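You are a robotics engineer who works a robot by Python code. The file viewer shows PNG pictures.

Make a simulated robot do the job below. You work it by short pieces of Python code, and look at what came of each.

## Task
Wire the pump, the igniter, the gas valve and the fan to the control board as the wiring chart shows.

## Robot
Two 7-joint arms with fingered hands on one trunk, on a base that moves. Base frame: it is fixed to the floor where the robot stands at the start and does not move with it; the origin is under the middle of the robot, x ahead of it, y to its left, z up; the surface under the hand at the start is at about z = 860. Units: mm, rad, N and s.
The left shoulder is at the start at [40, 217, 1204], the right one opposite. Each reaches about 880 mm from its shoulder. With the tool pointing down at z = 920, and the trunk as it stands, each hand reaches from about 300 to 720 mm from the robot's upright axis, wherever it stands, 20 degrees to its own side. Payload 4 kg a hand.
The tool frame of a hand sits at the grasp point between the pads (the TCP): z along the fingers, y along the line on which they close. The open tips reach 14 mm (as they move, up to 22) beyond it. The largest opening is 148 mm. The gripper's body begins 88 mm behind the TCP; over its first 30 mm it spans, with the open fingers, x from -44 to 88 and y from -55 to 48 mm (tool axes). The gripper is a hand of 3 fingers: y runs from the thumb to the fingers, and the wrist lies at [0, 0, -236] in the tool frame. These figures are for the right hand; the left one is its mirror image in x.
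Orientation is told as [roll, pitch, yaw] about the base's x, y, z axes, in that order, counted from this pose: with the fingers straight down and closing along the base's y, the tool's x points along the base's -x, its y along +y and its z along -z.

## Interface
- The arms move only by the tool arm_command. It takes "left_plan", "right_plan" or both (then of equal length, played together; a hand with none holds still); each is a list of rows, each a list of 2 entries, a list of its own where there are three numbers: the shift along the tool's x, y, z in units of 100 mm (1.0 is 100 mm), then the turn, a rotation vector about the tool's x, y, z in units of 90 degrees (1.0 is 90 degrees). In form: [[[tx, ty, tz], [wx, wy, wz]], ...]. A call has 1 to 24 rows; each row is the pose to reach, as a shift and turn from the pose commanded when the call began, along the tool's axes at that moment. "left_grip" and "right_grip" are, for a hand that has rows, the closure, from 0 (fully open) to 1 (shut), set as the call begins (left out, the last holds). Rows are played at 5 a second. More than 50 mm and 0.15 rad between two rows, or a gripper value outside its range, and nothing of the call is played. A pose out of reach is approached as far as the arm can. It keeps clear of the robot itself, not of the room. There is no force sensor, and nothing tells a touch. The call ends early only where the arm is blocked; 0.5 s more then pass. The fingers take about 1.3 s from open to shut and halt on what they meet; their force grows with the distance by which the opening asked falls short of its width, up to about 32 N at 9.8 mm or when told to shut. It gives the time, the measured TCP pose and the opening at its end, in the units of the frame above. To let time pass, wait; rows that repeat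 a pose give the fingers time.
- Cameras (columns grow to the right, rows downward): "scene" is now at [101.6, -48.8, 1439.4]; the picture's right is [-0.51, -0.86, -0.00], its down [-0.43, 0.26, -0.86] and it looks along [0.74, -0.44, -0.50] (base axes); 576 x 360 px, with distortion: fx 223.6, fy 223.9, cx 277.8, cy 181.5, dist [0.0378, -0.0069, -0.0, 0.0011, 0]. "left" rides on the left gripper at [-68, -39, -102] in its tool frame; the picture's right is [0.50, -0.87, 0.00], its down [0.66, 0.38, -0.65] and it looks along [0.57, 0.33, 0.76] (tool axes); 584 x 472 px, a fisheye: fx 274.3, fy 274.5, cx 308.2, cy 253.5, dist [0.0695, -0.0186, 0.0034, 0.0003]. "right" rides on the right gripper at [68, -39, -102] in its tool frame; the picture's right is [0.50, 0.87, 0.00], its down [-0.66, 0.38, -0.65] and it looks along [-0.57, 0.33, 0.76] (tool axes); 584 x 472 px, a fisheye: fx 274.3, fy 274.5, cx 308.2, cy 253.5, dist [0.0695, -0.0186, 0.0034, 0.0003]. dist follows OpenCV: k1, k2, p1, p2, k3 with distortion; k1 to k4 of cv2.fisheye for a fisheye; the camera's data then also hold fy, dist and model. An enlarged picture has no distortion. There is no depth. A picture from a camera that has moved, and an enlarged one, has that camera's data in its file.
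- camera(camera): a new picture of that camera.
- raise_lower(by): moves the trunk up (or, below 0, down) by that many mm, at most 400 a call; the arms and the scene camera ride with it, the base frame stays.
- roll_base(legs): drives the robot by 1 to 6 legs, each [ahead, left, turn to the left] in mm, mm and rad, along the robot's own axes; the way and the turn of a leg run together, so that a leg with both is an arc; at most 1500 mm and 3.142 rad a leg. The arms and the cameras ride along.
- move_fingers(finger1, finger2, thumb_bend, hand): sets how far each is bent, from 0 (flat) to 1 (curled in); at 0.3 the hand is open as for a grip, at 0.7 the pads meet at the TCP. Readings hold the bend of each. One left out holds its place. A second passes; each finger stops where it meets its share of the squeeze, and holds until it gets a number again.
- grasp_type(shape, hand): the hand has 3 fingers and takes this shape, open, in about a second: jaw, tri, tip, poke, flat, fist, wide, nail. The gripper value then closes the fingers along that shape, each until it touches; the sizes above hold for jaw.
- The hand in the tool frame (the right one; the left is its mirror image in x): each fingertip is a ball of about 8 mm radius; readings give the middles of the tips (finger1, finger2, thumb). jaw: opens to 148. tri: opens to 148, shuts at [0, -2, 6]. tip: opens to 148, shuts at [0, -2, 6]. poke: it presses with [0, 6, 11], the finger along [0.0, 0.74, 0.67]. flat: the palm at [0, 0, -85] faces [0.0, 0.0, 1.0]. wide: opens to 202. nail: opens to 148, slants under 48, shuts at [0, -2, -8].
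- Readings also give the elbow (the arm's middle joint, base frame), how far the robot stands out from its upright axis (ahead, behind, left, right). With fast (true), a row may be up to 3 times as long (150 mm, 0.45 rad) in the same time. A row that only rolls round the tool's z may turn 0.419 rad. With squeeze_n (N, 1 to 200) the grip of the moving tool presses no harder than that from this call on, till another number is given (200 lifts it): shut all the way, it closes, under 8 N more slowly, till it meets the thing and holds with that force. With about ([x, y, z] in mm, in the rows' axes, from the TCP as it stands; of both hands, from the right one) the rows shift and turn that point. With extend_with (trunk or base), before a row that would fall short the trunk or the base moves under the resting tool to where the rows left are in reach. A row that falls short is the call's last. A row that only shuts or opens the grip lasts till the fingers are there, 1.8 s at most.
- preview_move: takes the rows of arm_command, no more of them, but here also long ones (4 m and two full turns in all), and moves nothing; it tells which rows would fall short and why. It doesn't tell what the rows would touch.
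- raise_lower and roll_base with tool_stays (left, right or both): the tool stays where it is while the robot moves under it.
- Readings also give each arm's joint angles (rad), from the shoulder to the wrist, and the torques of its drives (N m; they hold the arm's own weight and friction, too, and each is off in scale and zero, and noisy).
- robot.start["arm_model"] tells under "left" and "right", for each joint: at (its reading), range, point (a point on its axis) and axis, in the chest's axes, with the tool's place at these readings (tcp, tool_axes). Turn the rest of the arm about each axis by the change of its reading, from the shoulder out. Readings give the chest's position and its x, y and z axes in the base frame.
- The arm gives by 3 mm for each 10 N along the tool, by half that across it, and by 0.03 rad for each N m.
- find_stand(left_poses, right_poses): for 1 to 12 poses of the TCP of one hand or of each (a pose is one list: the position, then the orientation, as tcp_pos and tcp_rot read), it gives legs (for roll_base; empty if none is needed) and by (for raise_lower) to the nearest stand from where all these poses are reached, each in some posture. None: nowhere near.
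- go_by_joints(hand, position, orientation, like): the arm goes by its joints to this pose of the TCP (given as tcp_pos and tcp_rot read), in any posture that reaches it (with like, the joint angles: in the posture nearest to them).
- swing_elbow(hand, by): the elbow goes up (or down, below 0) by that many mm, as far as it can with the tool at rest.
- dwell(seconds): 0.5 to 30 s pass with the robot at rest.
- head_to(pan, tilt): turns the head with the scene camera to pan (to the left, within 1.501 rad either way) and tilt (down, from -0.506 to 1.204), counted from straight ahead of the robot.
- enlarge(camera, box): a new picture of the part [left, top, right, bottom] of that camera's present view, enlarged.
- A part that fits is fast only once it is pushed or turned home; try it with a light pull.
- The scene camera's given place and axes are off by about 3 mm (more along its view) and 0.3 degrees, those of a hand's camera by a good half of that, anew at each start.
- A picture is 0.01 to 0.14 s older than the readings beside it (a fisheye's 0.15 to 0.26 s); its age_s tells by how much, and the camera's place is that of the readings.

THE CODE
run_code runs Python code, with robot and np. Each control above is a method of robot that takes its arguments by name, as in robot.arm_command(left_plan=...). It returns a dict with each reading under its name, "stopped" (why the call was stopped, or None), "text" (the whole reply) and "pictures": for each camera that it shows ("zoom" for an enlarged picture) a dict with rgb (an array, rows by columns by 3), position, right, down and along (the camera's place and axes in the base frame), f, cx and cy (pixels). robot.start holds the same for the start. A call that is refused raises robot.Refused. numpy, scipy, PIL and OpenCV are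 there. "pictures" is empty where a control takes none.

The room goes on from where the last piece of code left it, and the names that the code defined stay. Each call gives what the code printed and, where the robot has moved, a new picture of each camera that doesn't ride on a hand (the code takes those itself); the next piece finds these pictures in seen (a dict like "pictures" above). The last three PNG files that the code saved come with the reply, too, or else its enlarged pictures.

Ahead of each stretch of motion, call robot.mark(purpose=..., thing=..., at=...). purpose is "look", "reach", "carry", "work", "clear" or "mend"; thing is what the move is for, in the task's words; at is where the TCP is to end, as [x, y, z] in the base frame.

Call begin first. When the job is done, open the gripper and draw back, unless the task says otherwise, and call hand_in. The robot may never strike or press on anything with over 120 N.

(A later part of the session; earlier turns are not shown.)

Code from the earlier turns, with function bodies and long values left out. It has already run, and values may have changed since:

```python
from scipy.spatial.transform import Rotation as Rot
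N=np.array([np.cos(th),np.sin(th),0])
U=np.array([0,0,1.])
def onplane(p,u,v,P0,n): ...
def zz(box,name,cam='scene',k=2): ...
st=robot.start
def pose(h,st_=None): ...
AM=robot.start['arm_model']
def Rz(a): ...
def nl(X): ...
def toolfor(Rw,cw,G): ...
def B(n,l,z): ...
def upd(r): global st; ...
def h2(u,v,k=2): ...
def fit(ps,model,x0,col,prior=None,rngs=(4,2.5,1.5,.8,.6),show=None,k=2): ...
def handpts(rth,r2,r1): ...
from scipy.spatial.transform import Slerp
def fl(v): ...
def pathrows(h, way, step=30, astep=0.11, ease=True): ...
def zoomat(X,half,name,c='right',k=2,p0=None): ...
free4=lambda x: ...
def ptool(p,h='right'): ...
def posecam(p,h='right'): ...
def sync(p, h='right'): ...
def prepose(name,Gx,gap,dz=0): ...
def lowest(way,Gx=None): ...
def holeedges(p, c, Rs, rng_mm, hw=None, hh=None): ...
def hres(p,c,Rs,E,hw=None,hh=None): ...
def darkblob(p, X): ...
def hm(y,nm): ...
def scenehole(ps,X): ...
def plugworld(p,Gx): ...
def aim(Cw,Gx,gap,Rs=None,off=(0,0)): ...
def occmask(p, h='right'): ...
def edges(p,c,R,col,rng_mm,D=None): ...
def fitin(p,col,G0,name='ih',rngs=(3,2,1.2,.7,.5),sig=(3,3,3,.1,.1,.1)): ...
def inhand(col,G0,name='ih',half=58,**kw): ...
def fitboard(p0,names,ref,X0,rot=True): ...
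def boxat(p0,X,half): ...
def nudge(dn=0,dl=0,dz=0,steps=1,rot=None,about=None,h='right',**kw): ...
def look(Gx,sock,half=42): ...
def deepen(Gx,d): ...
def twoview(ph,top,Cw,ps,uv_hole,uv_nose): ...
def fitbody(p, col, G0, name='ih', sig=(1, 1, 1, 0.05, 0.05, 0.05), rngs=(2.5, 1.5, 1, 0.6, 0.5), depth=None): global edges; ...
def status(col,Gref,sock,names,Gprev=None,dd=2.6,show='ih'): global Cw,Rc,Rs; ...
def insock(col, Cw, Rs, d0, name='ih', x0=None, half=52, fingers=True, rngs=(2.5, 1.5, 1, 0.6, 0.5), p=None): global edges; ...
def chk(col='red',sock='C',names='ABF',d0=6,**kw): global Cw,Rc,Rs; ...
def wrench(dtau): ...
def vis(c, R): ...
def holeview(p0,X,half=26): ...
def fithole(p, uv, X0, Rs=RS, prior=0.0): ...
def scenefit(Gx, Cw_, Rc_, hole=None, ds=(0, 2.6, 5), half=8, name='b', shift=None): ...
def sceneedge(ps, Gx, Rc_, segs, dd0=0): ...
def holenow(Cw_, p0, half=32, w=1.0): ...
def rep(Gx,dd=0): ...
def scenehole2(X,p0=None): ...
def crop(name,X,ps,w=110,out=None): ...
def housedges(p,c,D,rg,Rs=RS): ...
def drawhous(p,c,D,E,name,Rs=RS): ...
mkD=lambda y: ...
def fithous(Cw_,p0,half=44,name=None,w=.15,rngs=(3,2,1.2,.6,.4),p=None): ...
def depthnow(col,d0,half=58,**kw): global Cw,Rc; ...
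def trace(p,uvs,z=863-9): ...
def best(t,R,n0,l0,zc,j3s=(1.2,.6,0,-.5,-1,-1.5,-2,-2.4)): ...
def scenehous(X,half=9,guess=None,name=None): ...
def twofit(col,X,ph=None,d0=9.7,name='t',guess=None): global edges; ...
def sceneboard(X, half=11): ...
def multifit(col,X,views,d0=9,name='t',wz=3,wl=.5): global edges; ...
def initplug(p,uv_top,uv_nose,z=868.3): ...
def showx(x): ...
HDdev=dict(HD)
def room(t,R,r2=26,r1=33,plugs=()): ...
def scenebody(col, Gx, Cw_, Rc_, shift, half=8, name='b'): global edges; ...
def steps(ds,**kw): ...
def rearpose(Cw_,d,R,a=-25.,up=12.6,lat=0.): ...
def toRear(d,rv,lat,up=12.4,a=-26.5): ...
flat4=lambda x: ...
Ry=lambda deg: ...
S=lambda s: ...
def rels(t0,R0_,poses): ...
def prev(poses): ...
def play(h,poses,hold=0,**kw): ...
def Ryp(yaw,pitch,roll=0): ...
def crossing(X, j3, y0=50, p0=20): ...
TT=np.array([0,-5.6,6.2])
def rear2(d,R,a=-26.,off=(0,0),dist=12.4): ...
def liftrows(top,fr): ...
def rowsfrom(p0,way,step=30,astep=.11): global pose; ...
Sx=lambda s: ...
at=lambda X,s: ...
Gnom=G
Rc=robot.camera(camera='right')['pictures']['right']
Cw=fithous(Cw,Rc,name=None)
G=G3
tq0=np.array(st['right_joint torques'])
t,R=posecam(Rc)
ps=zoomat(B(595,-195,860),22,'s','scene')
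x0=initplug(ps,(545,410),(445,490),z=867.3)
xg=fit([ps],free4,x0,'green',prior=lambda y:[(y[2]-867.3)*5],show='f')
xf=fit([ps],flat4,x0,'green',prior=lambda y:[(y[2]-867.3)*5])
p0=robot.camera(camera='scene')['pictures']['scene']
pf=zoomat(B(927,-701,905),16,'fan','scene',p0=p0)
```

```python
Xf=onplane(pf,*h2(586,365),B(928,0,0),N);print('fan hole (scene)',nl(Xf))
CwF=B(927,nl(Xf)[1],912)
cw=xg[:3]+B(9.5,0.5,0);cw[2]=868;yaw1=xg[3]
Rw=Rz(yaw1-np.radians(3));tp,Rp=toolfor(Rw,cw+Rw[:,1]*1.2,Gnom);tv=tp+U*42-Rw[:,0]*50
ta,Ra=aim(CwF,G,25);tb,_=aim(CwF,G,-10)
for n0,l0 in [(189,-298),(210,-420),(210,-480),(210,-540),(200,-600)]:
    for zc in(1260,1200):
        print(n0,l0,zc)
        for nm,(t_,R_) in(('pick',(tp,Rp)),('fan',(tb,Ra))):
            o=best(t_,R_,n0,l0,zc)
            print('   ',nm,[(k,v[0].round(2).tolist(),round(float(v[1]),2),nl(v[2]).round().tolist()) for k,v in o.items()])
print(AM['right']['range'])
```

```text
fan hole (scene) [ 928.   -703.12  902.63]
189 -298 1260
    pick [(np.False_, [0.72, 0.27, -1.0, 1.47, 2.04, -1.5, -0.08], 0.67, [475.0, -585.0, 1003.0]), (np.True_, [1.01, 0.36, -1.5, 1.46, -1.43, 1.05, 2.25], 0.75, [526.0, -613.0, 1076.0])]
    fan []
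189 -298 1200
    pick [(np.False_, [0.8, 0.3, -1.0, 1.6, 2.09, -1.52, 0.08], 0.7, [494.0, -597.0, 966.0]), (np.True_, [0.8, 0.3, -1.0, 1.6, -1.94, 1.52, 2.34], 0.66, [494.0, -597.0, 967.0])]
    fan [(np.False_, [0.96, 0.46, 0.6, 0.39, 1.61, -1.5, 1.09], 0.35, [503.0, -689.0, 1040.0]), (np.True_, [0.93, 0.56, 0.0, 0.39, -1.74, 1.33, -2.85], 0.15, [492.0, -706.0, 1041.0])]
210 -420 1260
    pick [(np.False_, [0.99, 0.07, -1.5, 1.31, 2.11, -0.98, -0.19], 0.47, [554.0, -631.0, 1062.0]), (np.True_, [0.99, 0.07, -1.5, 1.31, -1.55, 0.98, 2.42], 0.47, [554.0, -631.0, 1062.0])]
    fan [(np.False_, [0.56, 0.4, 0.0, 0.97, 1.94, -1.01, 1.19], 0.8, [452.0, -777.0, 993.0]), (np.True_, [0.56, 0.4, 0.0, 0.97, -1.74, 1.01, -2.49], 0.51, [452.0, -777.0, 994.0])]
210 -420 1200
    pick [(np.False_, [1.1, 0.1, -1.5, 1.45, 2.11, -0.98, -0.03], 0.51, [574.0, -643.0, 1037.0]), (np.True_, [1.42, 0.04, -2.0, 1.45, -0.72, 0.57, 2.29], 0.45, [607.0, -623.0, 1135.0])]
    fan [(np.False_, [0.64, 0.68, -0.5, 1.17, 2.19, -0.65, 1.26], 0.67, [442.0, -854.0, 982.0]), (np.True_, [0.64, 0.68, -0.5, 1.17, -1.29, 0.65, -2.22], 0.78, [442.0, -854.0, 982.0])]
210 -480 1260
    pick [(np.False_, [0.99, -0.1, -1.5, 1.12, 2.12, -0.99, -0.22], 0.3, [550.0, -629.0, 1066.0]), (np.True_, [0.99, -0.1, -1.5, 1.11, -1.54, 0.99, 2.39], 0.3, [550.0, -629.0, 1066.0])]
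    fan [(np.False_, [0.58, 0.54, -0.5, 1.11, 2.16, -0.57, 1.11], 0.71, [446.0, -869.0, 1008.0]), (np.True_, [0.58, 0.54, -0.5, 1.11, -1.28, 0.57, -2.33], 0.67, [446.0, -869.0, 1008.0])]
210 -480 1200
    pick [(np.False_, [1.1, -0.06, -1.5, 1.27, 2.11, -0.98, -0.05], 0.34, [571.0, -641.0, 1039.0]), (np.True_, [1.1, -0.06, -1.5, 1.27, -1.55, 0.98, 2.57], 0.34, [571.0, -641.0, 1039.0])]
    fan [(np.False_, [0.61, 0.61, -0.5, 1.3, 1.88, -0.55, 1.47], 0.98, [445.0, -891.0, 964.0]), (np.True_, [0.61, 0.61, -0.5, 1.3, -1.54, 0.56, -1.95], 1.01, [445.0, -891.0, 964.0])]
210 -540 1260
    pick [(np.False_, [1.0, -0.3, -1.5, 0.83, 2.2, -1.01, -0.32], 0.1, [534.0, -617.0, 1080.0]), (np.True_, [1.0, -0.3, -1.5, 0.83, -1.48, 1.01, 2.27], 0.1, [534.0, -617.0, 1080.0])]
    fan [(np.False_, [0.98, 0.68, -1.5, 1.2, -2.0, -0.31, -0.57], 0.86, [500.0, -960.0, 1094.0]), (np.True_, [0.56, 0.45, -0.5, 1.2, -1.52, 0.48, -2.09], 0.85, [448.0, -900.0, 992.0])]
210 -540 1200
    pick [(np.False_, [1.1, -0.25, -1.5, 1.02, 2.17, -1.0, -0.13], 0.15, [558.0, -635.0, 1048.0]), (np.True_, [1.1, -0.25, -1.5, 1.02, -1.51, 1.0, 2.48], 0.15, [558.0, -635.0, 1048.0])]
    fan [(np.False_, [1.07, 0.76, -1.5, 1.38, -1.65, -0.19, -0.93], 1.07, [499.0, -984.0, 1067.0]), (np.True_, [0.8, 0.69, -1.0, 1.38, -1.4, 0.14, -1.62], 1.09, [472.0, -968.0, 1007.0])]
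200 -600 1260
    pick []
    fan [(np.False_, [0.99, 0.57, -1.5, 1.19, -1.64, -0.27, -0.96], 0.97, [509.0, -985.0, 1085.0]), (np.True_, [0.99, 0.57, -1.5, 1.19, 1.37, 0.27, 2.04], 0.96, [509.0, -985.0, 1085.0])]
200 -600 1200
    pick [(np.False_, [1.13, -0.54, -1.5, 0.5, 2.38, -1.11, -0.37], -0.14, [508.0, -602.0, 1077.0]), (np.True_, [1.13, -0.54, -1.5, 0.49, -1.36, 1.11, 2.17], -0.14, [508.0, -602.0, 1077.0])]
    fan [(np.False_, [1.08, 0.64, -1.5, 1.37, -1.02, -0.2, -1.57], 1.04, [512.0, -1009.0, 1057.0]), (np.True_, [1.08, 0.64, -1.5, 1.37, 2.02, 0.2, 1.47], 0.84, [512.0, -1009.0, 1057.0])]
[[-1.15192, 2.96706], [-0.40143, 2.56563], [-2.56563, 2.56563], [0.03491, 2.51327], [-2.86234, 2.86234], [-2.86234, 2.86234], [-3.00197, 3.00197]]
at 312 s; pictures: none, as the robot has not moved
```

```python
t,R=pose('right')
sl=Slerp([0,1],Rot.from_matrix([R,Rp]))
ex=[(t+B(*d),R) for d in [(-5,-2,1.5),(-14,-16,5),(-26,-30,15),(-44,-34,42)]]
for t_,R_ in ex: room(t_,R_,r2=34,r1=33,plugs=(-249,-380))
way=[(B(800,-325,985),sl(.12).as_matrix()),(B(705,-300,985),sl(.55).as_matrix()),(B(632,-266,950),sl(.92).as_matrix()),(tv,Rp)]
rows=ex+rowsfrom(ex[-1],way,step=36,astep=.128)
print(len(rows),nl(tv));prev(rows[:24]);lowest(rows)
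H=handpts(8.5,34,33)
for t_,R_ in [(t,R)]+ex: print([nl(t_+R_@H[k][0]-Cw).round().tolist() for k in('f2tip','f2dip','f2pip','f2base','thtip')])
```

```text
{'bench': (7.6, 'f2'), 'face': (21.6, 'f1'), 'housings': (8.5, 'f1'), 'plug-249': (31.1, 'th'), 'plug-380': (18.0, 'f1')}
{'bench': (11.1, 'f2'), 'face': (30.6, 'f1'), 'housings': (18.2, 'f1'), 'plug-249': (45.5, 'th'), 'plug-380': (16.6, 'f1')}
{'bench': (21.1, 'f2'), 'face': (42.6, 'f1'), 'housings': (33.2, 'f1'), 'plug-249': (59.7, 'f2'), 'plug-380': (23.9, 'f1')}
{'bench': (48.1, 'f2'), 'face': (60.6, 'f1'), 'housings': (63.5, 'f1'), 'plug-249': (69.3, 'f2'), 'plug-380': (47.3, 'f2')}
24 [ 610.17 -246.25  918.75]
every row is in reach
lowest (np.float64(10.947899491295743), 'f2pip') foremost (np.float64(919.1087219408936), 'f1tip')
[[-40.0, -2.0, -25.0], [-60.0, -13.0, -33.0], [-87.0, -30.0, -35.0], [-123.0, -60.0, -7.0], [-33.0, 1.0, 13.0]]
[[-45.0, -4.0, -24.0], [-65.0, -15.0, -32.0], [-92.0, -32.0, -34.0], [-128.0, -62.0, -6.0], [-38.0, -1.0, 14.0]]
[[-54.0, -18.0, -20.0], [-74.0, -29.0, -28.0], [-101.0, -46.0, -30.0], [-137.0, -76.0, -2.0], [-47.0, -15.0, 18.0]]
[[-66.0, -32.0, -10.0], [-86.0, -43.0, -18.0], [-113.0, -60.0, -20.0], [-149.0, -90.0, 8.0], [-59.0, -29.0, 28.0]]
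[[-84.0, -36.0, 17.0], [-104.0, -47.0, 9.0], [-131.0, -64.0, 7.0], [-167.0, -94.0, 35.0], [-77.0, -33.0, 55.0]]
at 312 s; pictures: scene
```

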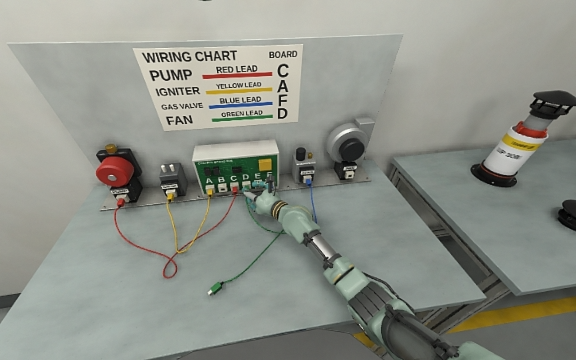

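```python
robot.mark(purpose='reach',thing='free plug of the green lead',at=fl(tv))
play('right',rows)
Rc=robot.camera(camera='right')['pictures']['right']
p0=robot.camera(camera='scene')['pictures']['scene']
pz=zz([190,120,400,300],'w','scene',k=2)
p=zoomat(cw,50,'v','right',p0=Rc)
```

```text
t 317.7 at [ 607.48 -244.86  919.6 ] err [-2.69  1.39  0.85] rot err deg [ 0.25  0.2  -0.13] q [ 0.78  0.33 -0.93  1.52  2.15 -1.62  0.  ] elbow z 1021.9
at 318 s; pictures: scene, w.png, v.png
```

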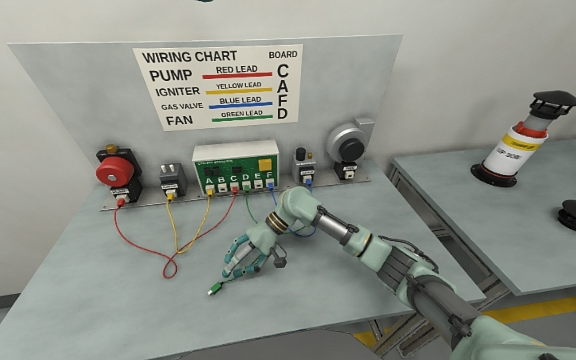

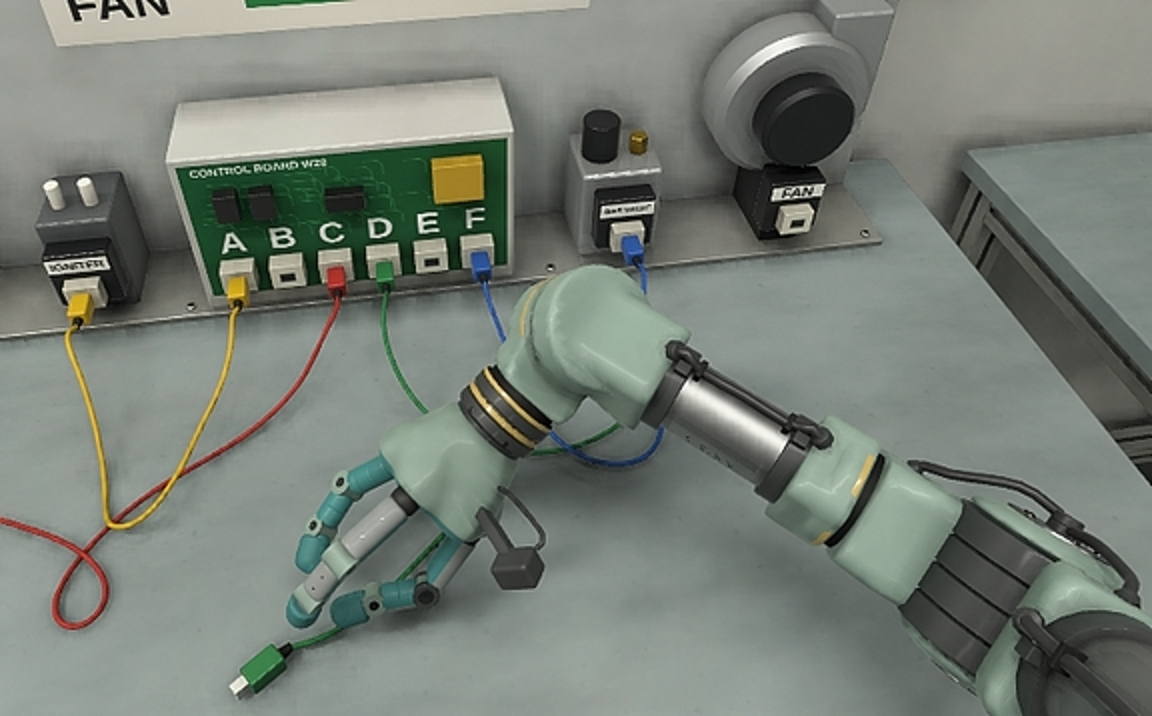

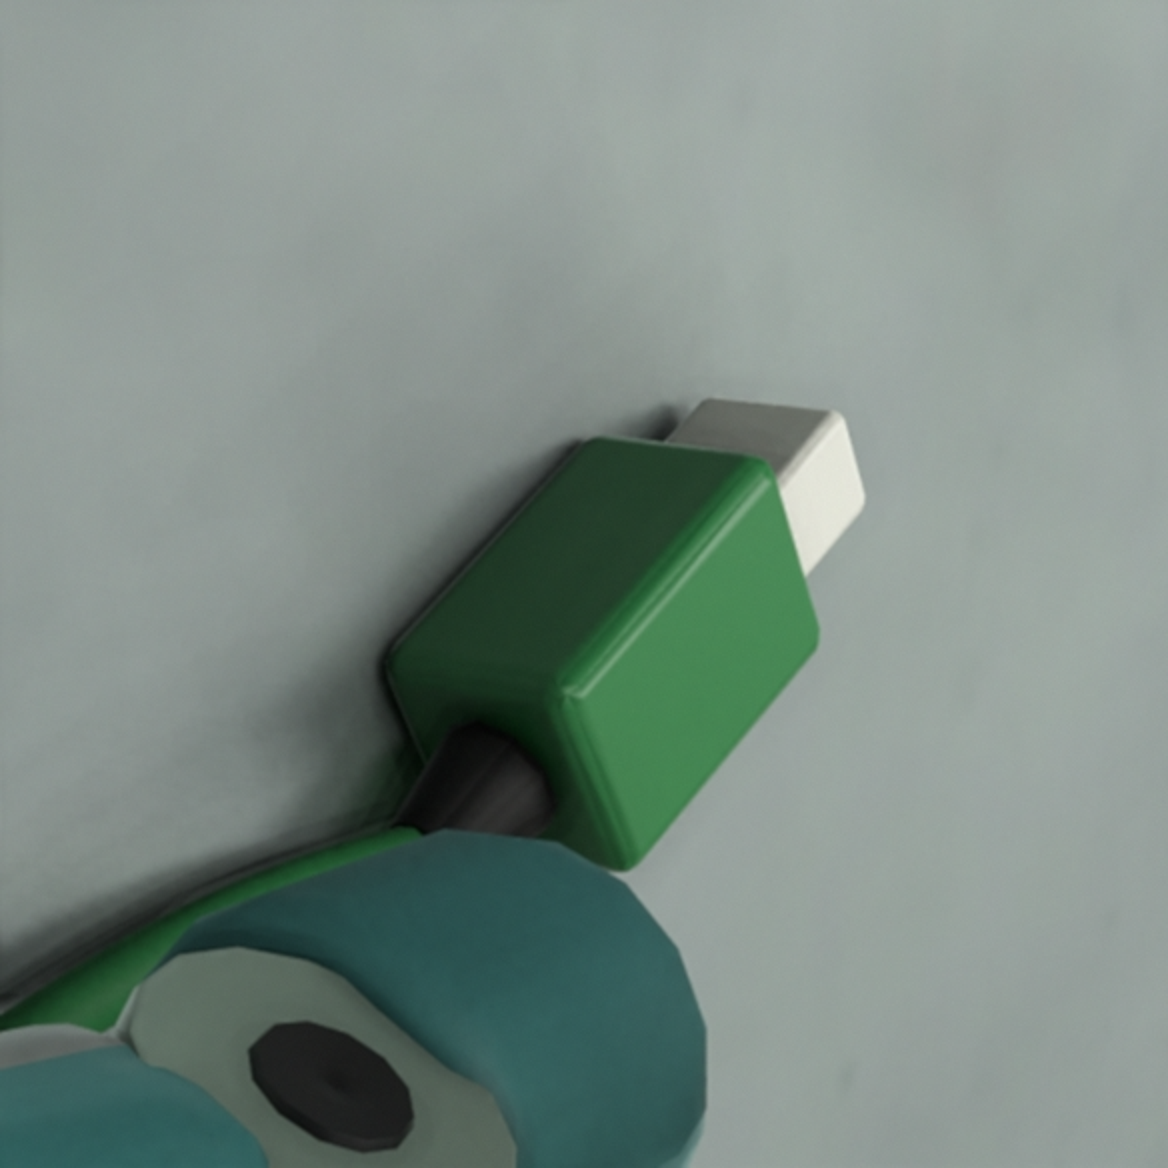

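```python
x0=initplug(p,(695,665),(820,480),z=868.3)
p['occ']=occmask(ptool(p))
xa=fit([p],free4,x0,'green',prior=lambda y:[(y[2]-868.3)*5],show='f');showx(xa)
cw=xa[:3].copy();Rw=Rz(xa[3]-np.radians(3));tp,Rp=toolfor(Rw,cw+Rw[:,1]*1.2,Gnom)
upd(robot.move_fingers(hand='right',finger2=0.57,thumb_bend=0.712,finger1=0.58));sync(Rc)
print(st['right_fingertips'])
rows=[(tp+U*36-Rw[:,0]*34,Rp),(tp+U*24-Rw[:,0]*15,Rp),(tp+U*9-Rw[:,0]*3,Rp),(tp+U*0.3,Rp)]
if abs(xa[2]-868.3)<2.5 and np.linalg.norm(nl(cw)[:2]-[591,-192])<6 and prev(rows):
    robot.mark(purpose='reach',thing='free plug of the green lead',at=fl(tp))
    play('right',rows)
    t,R=pose('right')
    G1=inhand('green',(R.T@Rz(xa[3]),R.T@(cw-t)));print('nominal thumb in plug',(TT-G1[1])@G1[0])
```

```text
fit n [98] rms [0.14]
[ 593.14 -190.09  868.28] yaw 124.9
[[27.8, 16.5, 6.1], [-28.7, 16.9, 6.1], [-0.8, -5.8, 5.6]]
every row is in reach
t 320.0 at [ 585.07 -203.15  874.4 ] err [-0.32 -0.85 -2.93] rot err deg [-0.28 -0.09  0.22] q [ 0.7   0.24 -0.96  1.48  2.   -1.53 -0.04] elbow z 994.0
fit n [62] rms [0.05]
plug in tool [-10.43   6.97  11.86] turn [-0.19  0.17  0.89] tips in plug [ 17.78  20.6   29.07 -10.5  -19.22   1.23  -4.1   17.07   1.98]
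nominal thumb in plug [-3.21 16.98  0.65]
at 320 s; pictures: scene, f0.png, ihraw.png, ih0.png
```

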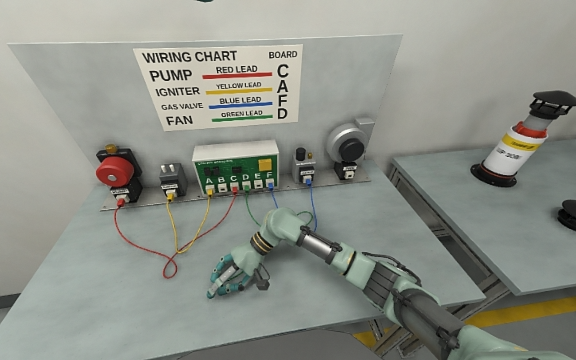

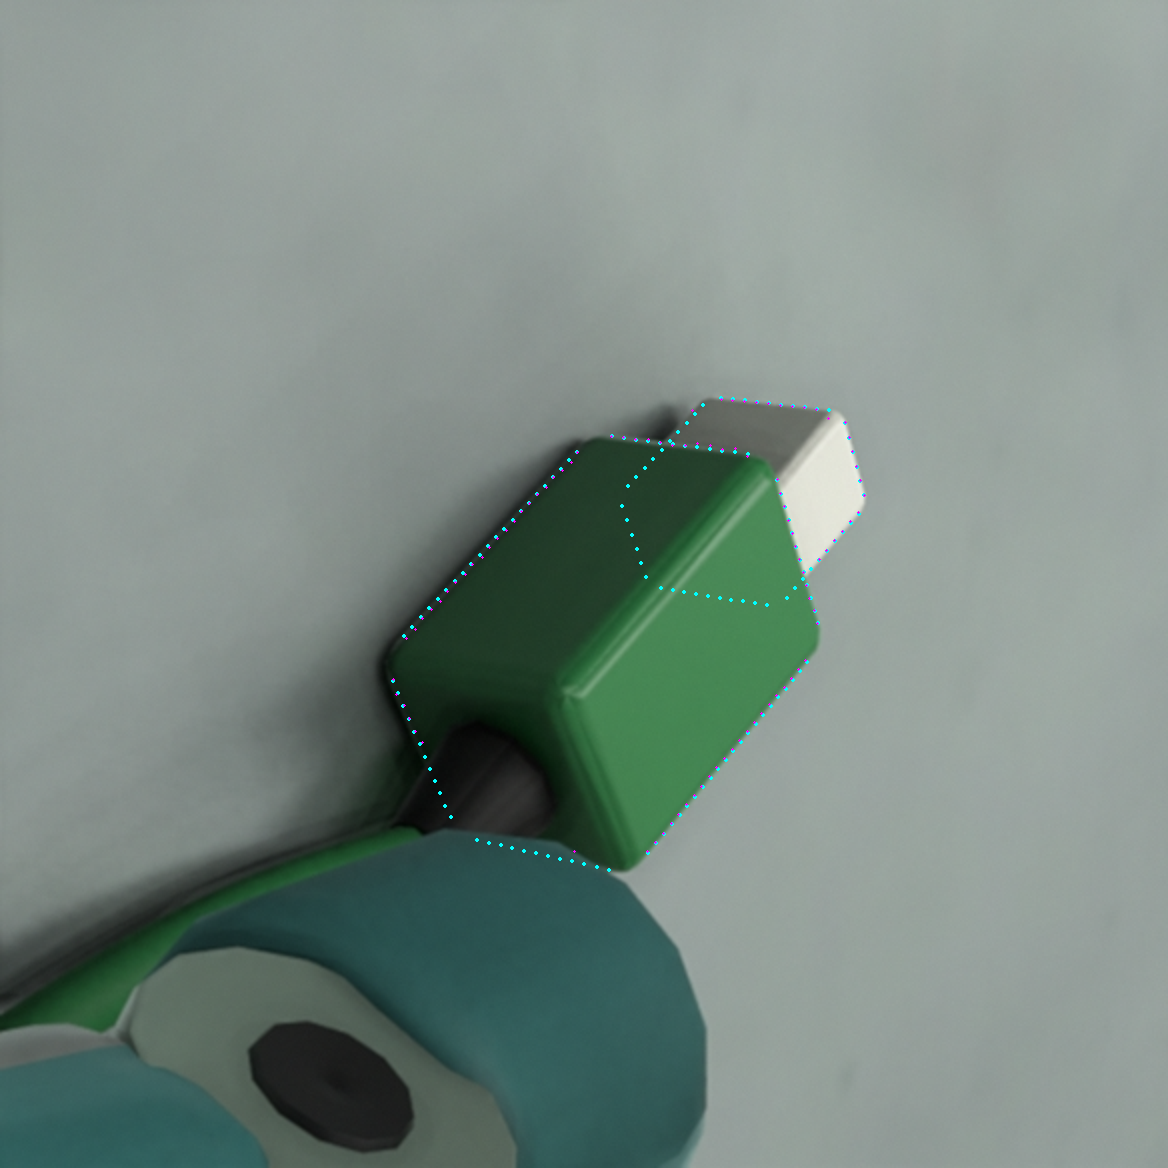

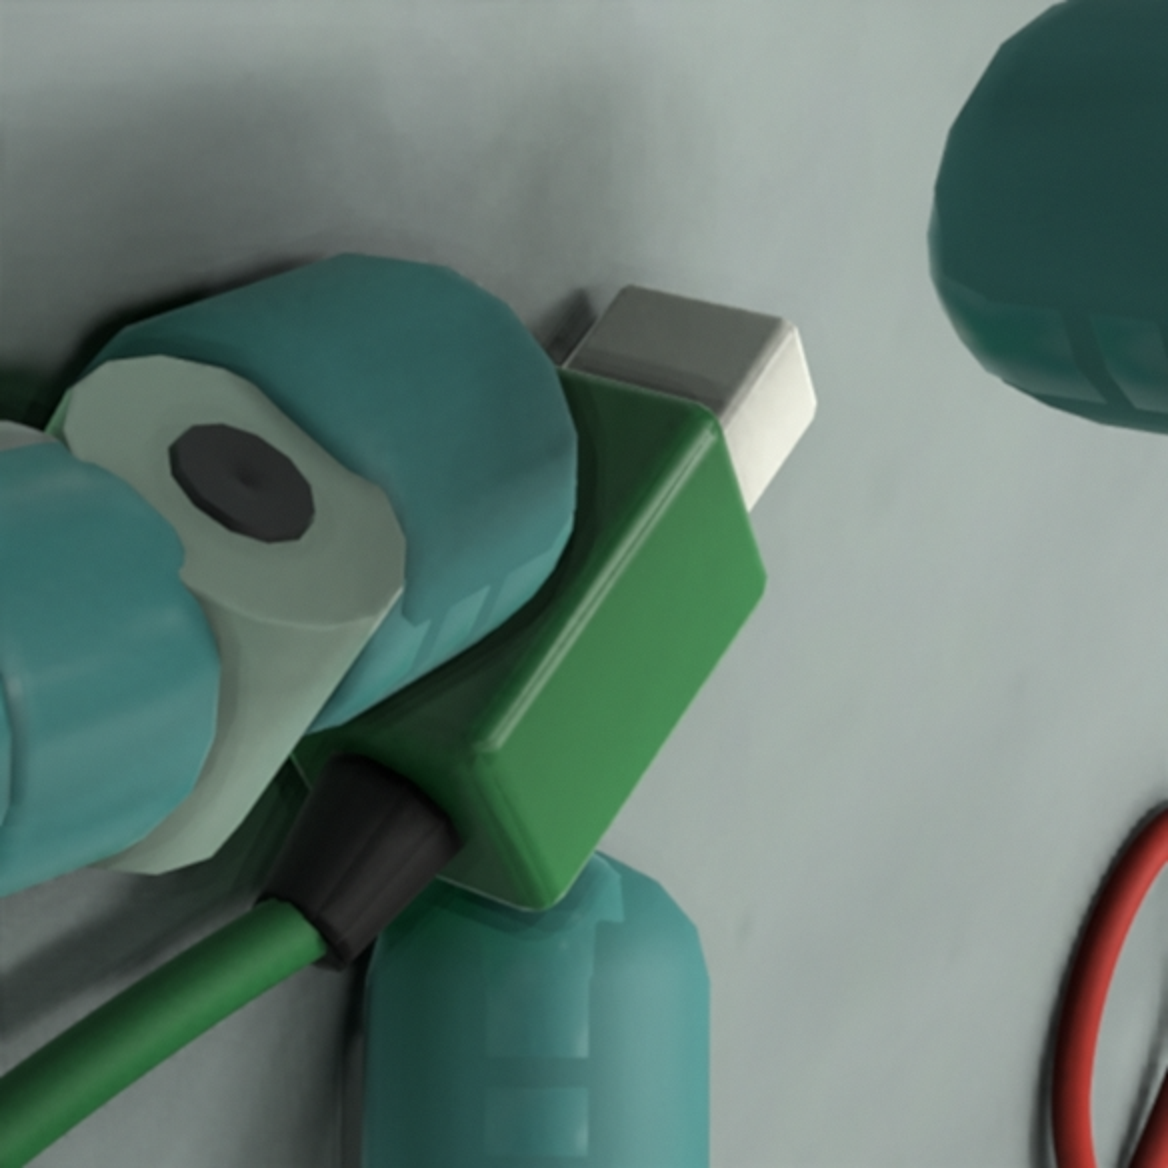

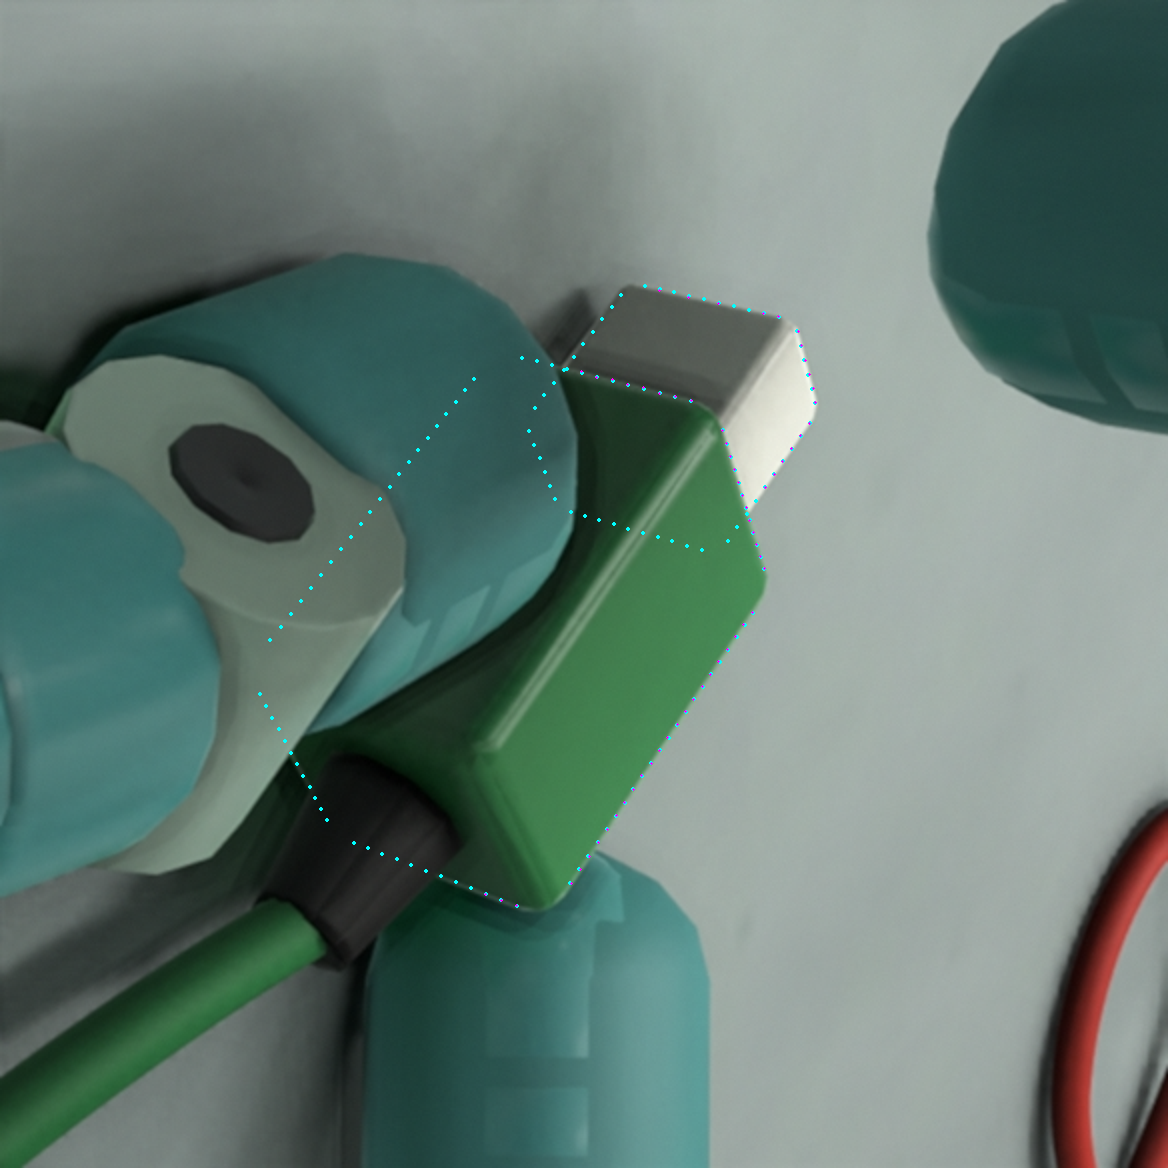

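```python
upd(robot.move_fingers(hand='right',thumb_bend=0.728,finger2=0.75,finger1=0.58))
print(st['right_bend'],st['right_fingertips'],st['right_opening'])
G2=inhand('green',G1,name='ih');print('nominal thumb in plug',(TT-G2[1])@G2[0])
t,R=pose('right');print('plug turn',np.degrees(Rot.from_matrix(Rz(xa[3]).T@R@G2[0]).as_rotvec()),nl(t+R@G2[1]))
G=G2;ta,Ra=aim(CwF,G,25);print('aim',nl(ta),'wrist',nl(ta-Ra[:,2]*236))
sl=Slerp([0,1],Rot.from_matrix([R,Ra]))
way=[(t+B(0,-1,14),R),(B(615,-235,940),sl(.1).as_matrix()),(B(680,-310,975),sl(.5).as_matrix()),(B(740,-385,975),sl(.9).as_matrix()),(B(760,-425,970),Ra)]
rows=pathrows('right',way,step=34,astep=.125);print(len(rows));prev(rows[:24]);lowest(rows[3:])
print(robot.preview_move(right_plan=rels(t,R,rows[:24]))['text'])
```

```text
[0.57, 0.59, 0.71] [[27.8, 16.5, 6.1], [-21.9, 15.4, 7.8], [-0.3, -5.2, 5.3]] 20.2
fit n [64] rms [0.05]
plug in tool [-10.12   7.09  12.99] turn [0.2  0.15 0.04] tips in plug [ 16.61  20.75  29.46  -7.54 -13.15   2.22  -5.05  16.69   1.61]
nominal thumb in plug [-4.3  17.04  1.  ]
plug turn [-0.3   0.3   0.82] [ 592.53 -188.9   866.71]
aim [ 871.79 -711.24  926.1 ] wrist [ 682.18 -846.42  964.42]
22
every row is in reach
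lowest (np.float64(54.75595391750403), 'f2pip') foremost (np.float64(792.8157266106223), 'f1tip')
every row is in reach
right fingertips at the last pose, as now bent (base frame): [[590.0, -682.0, 977.0], [577.0, -648.0, 944.0], [577.0, -648.0, 974.0]]
at 322 s; pictures: scene, ihraw.png, ih0.png
```

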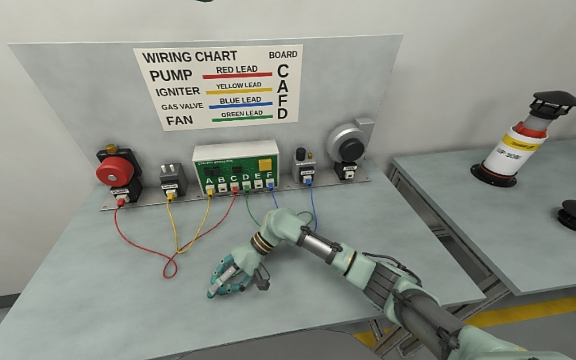

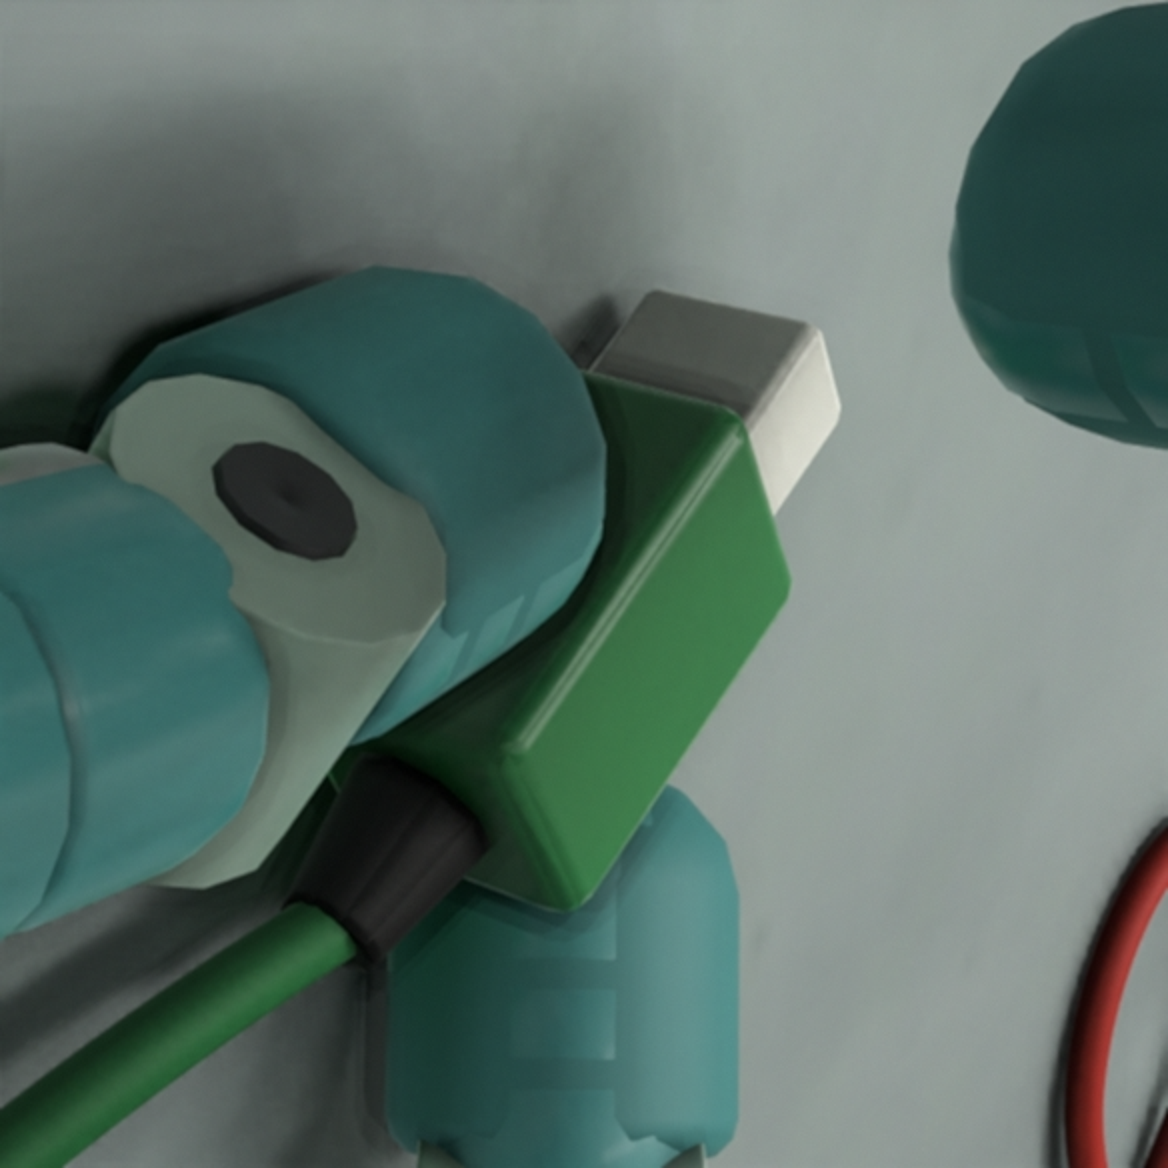

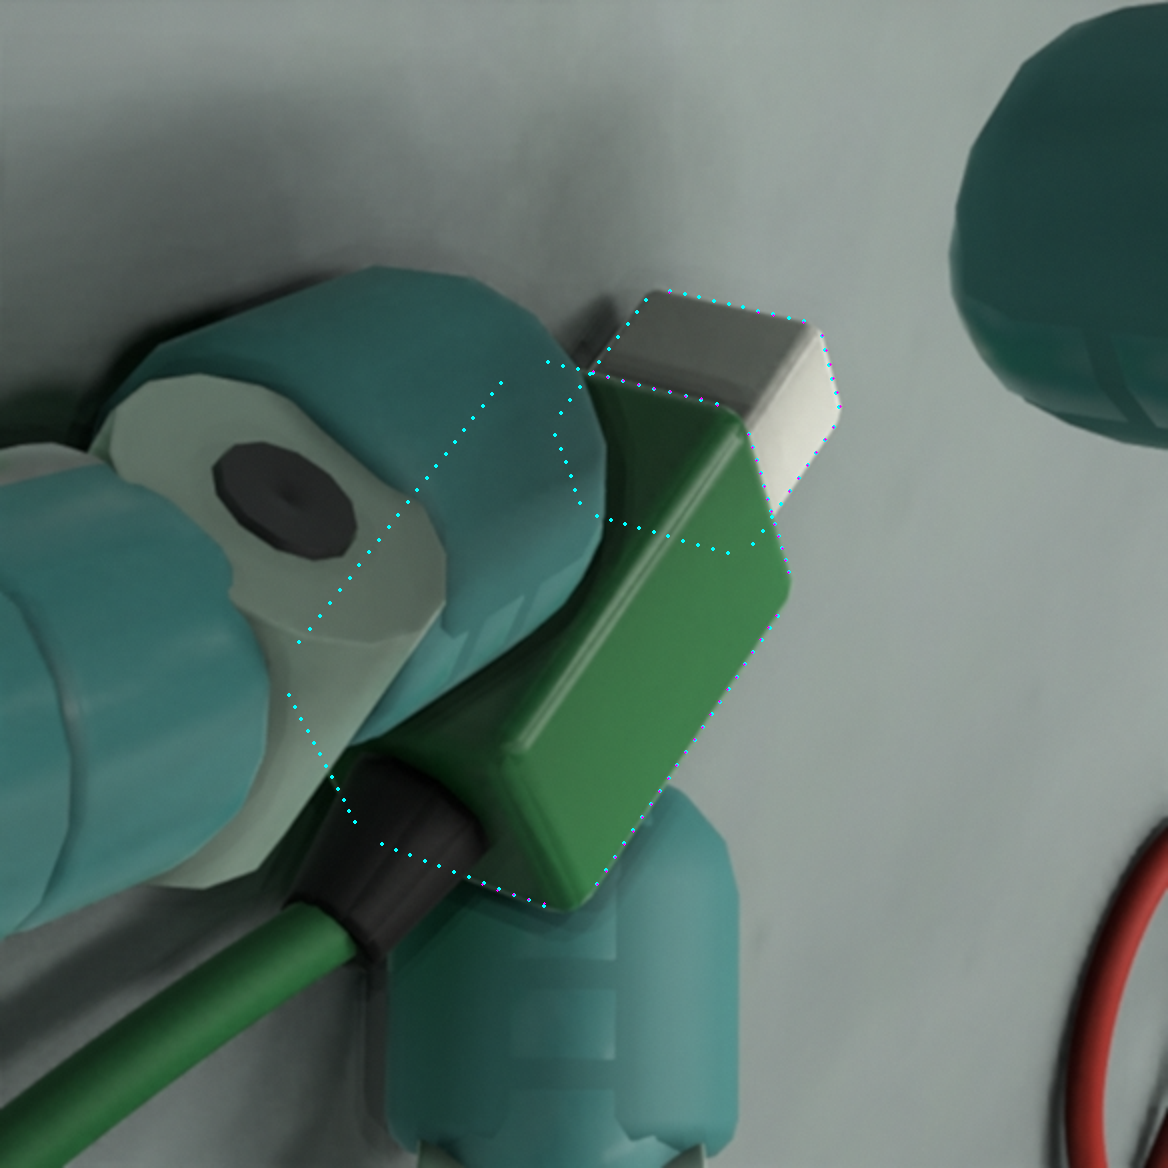

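```python
robot.mark(purpose='carry',thing='free plug of the green lead to the fan',at=fl(ta))
steps([(0,0,1.3)])
upd(robot.move_fingers(hand='right',thumb_bend=0.728,finger2=0.76))
print(st['right_bend'],st['right_fingertips'],st['right_opening'])
G2=inhand('green',G2,name='ih');print('nominal thumb in plug',(TT-G2[1])@G2[0])
t,R=pose('right');print('plug turn',np.degrees(Rot.from_matrix(Rz(xa[3]).T@R@G2[0]).as_rotvec()),nl(t+R@G2[1]))
```

```text
t 322.5 at [ 583.72 -203.52  874.6 ] err [-1.7  -0.28 -1.5 ] rot err deg [-0.07  0.09  0.06] q [ 0.69  0.24 -0.96  1.49  2.   -1.53 -0.04] elbow z 994.4
[0.57, 0.61, 0.71] [[27.8, 16.5, 6.1], [-19.8, 13.5, 10.1], [0.1, -7.2, 5.1]] 20.7
fit n [64] rms [0.05]
plug in tool [-8.19  4.62 13.68] turn [-0.14 -0.3   4.49] tips in plug [ 17.36  16.41  30.39  -7.02 -13.19   1.75  -5.16  15.9    1.7 ]
nominal thumb in plug [-3.93 14.42  2.03]
plug turn [-0.22 -0.02  5.36] [ 588.07 -190.05  865.88]
at 323 s; pictures: scene, ihraw.png, ih0.png
```

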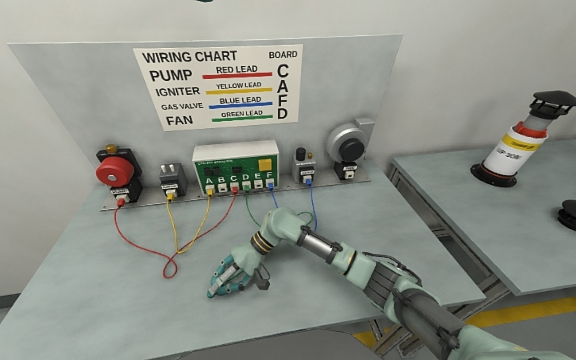

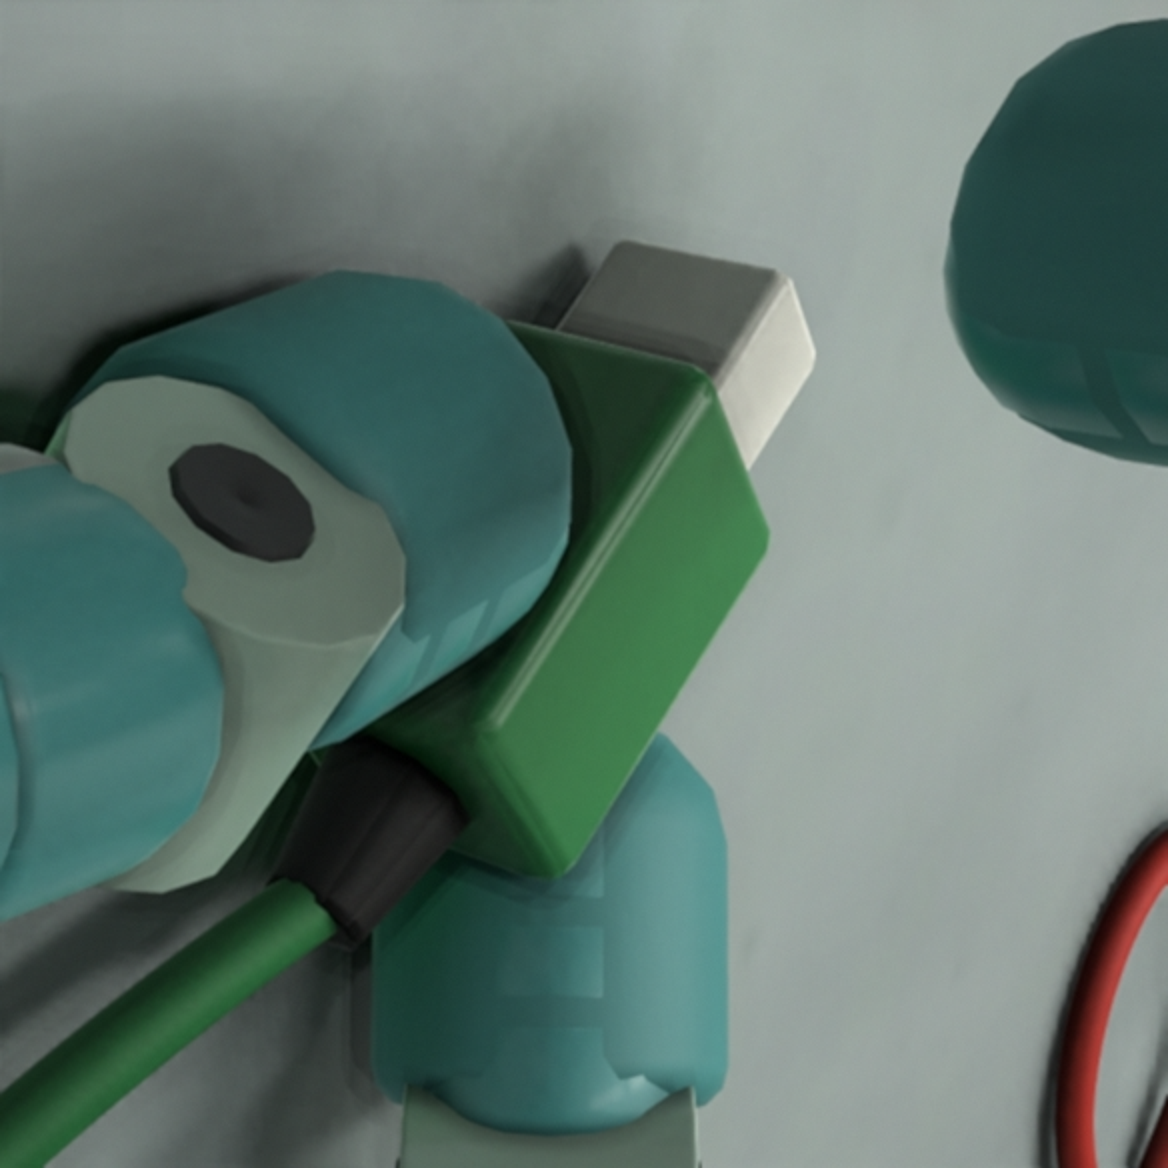

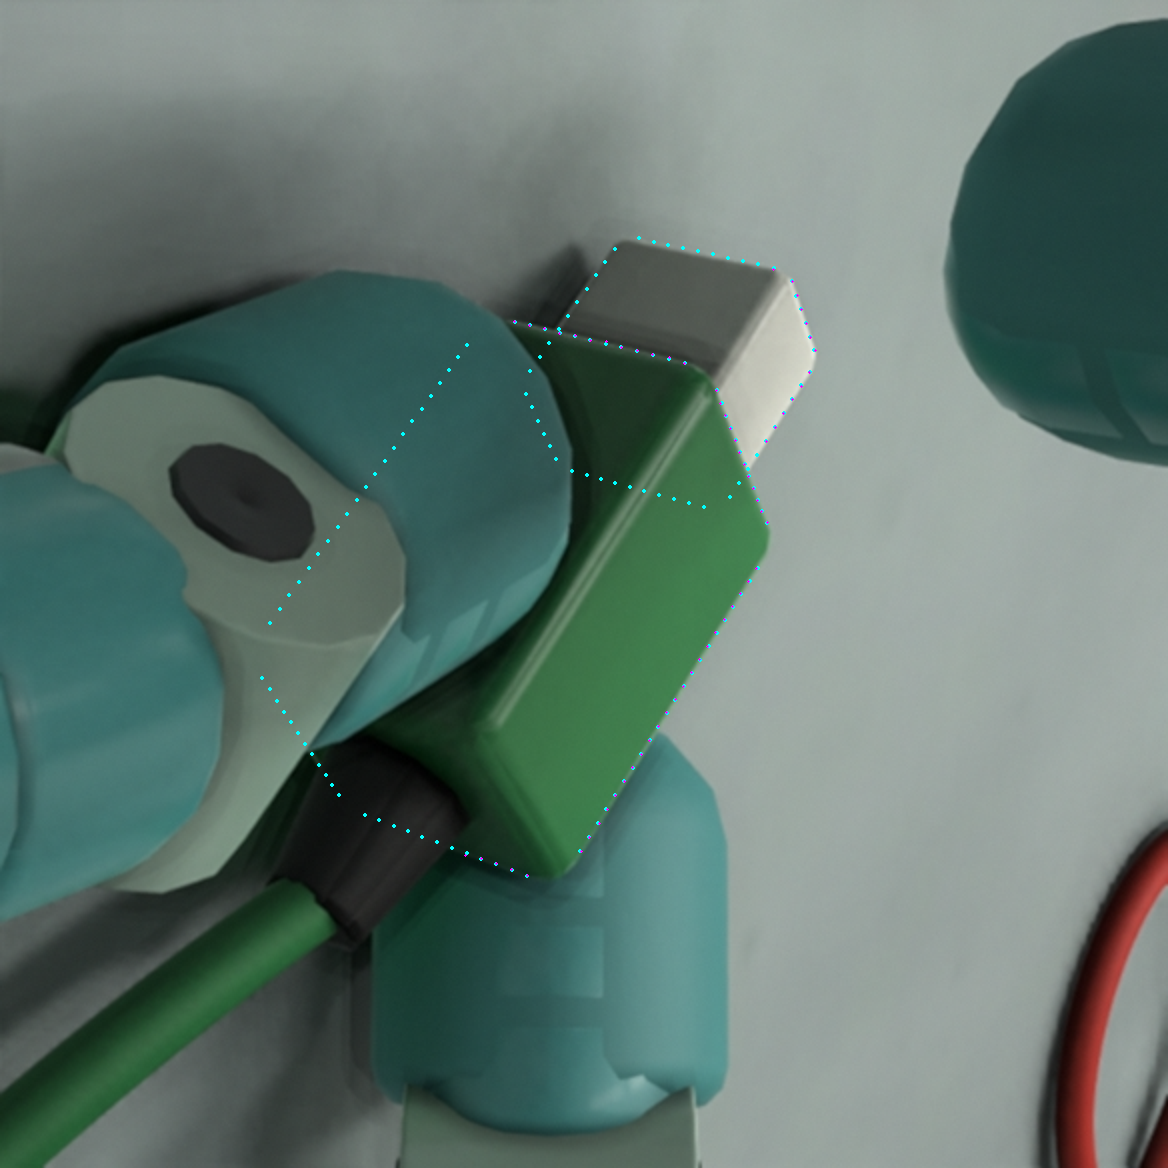

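```python
G=G2;CwD=Cw.copy();Cw=CwF.copy();HD=HDdev
t,R=pose('right')
ta,Ra=aim(Cw,G,25);print('aim',nl(ta),'wrist',nl(ta-Ra[:,2]*236));room(aim(Cw,G,-10)[0],Ra,r2=24)
sl=Slerp([0,1],Rot.from_matrix([R,Ra]))
way=[(t+B(0,-1,14),R),(B(615,-235,940),sl(.1).as_matrix()),(B(680,-310,975),sl(.5).as_matrix()),(B(740,-385,975),sl(.9).as_matrix()),(B(760,-425,970),Ra)]
rows=pathrows('right',way,step=34,astep=.125);print(len(rows));prev(rows[:24]);lowest(rows[3:])
# the rest, as seen from a stand 250 further right and 15 nearer
sh=B(-15,250,0)
more=[(B(800,-690,955)+sh,Ra),(ta+sh,Ra),(aim(Cw,G,-22)[0]+sh,Ra)]
print(robot.preview_move(right_plan=rels(t,R,rows[1::2]+[rows[-1]]+more))['text'])
print(HDdev)
```

```text
aim [ 871.98 -712.29  923.73] wrist [ 686.64 -848.56  976.41]
{'bench': (16.7, 'f2'), 'face': (1.0, 'f1'), 'housings': (-4.1, 'f1')}
22
every row is in reach
lowest (np.float64(56.6946394319051), 'f2pip') foremost (np.float64(793.4284854975153), 'f1tip')
every row is in reach
right fingertips at the last pose, as now bent (base frame): [[715.0, -766.0, 931.0], [702.0, -731.0, 901.0], [703.0, -732.0, 929.0]]
{'Lb': np.float64(13.861844739544283), 'Wb': np.float64(30.046798571196287), 'Hb': np.float64(25.719371364961553), 'Ln': 10.05, 'Wn': 7.7, 'Hn': 11.4, 'rb': 1.0, 'rn': 0.7}
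at 323 s; pictures: scene
```

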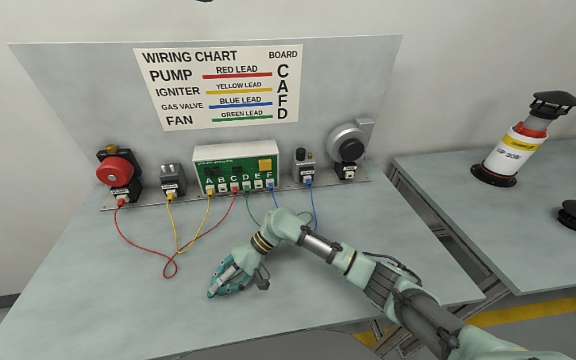

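```python
play('right',rows)
G3=inhand('green',G,name='ih')
print(st['right_elbow'],nl(np.array(st['right_elbow'])),st['stands out'])
pz=zz([190,120,400,300],'w','scene',k=2)
```

```text
t 328.3 at [ 760.98 -424.    971.5 ] err [0.98 1.   1.5 ] rot err deg [ 0.1  -0.04 -0.04] q [ 0.23  0.46 -0.34  1.93  0.98 -0.72  2.37] elbow z 942.7
fit n [75] rms [0.06]
plug in tool [-8.09  4.87 13.46] turn [1.46 0.27 0.24] tips in plug [ 17.34  17.16  29.71  -7.04 -13.05   1.71  -5.32  15.57   1.63]
[87.7, -742.3, 942.7] [ 330.45 -670.45  942.7 ] [609.0, 276.0, 276.0, 446.0]
at 328 s; pictures: scene, ihraw.png, ih0.png, w.png
```

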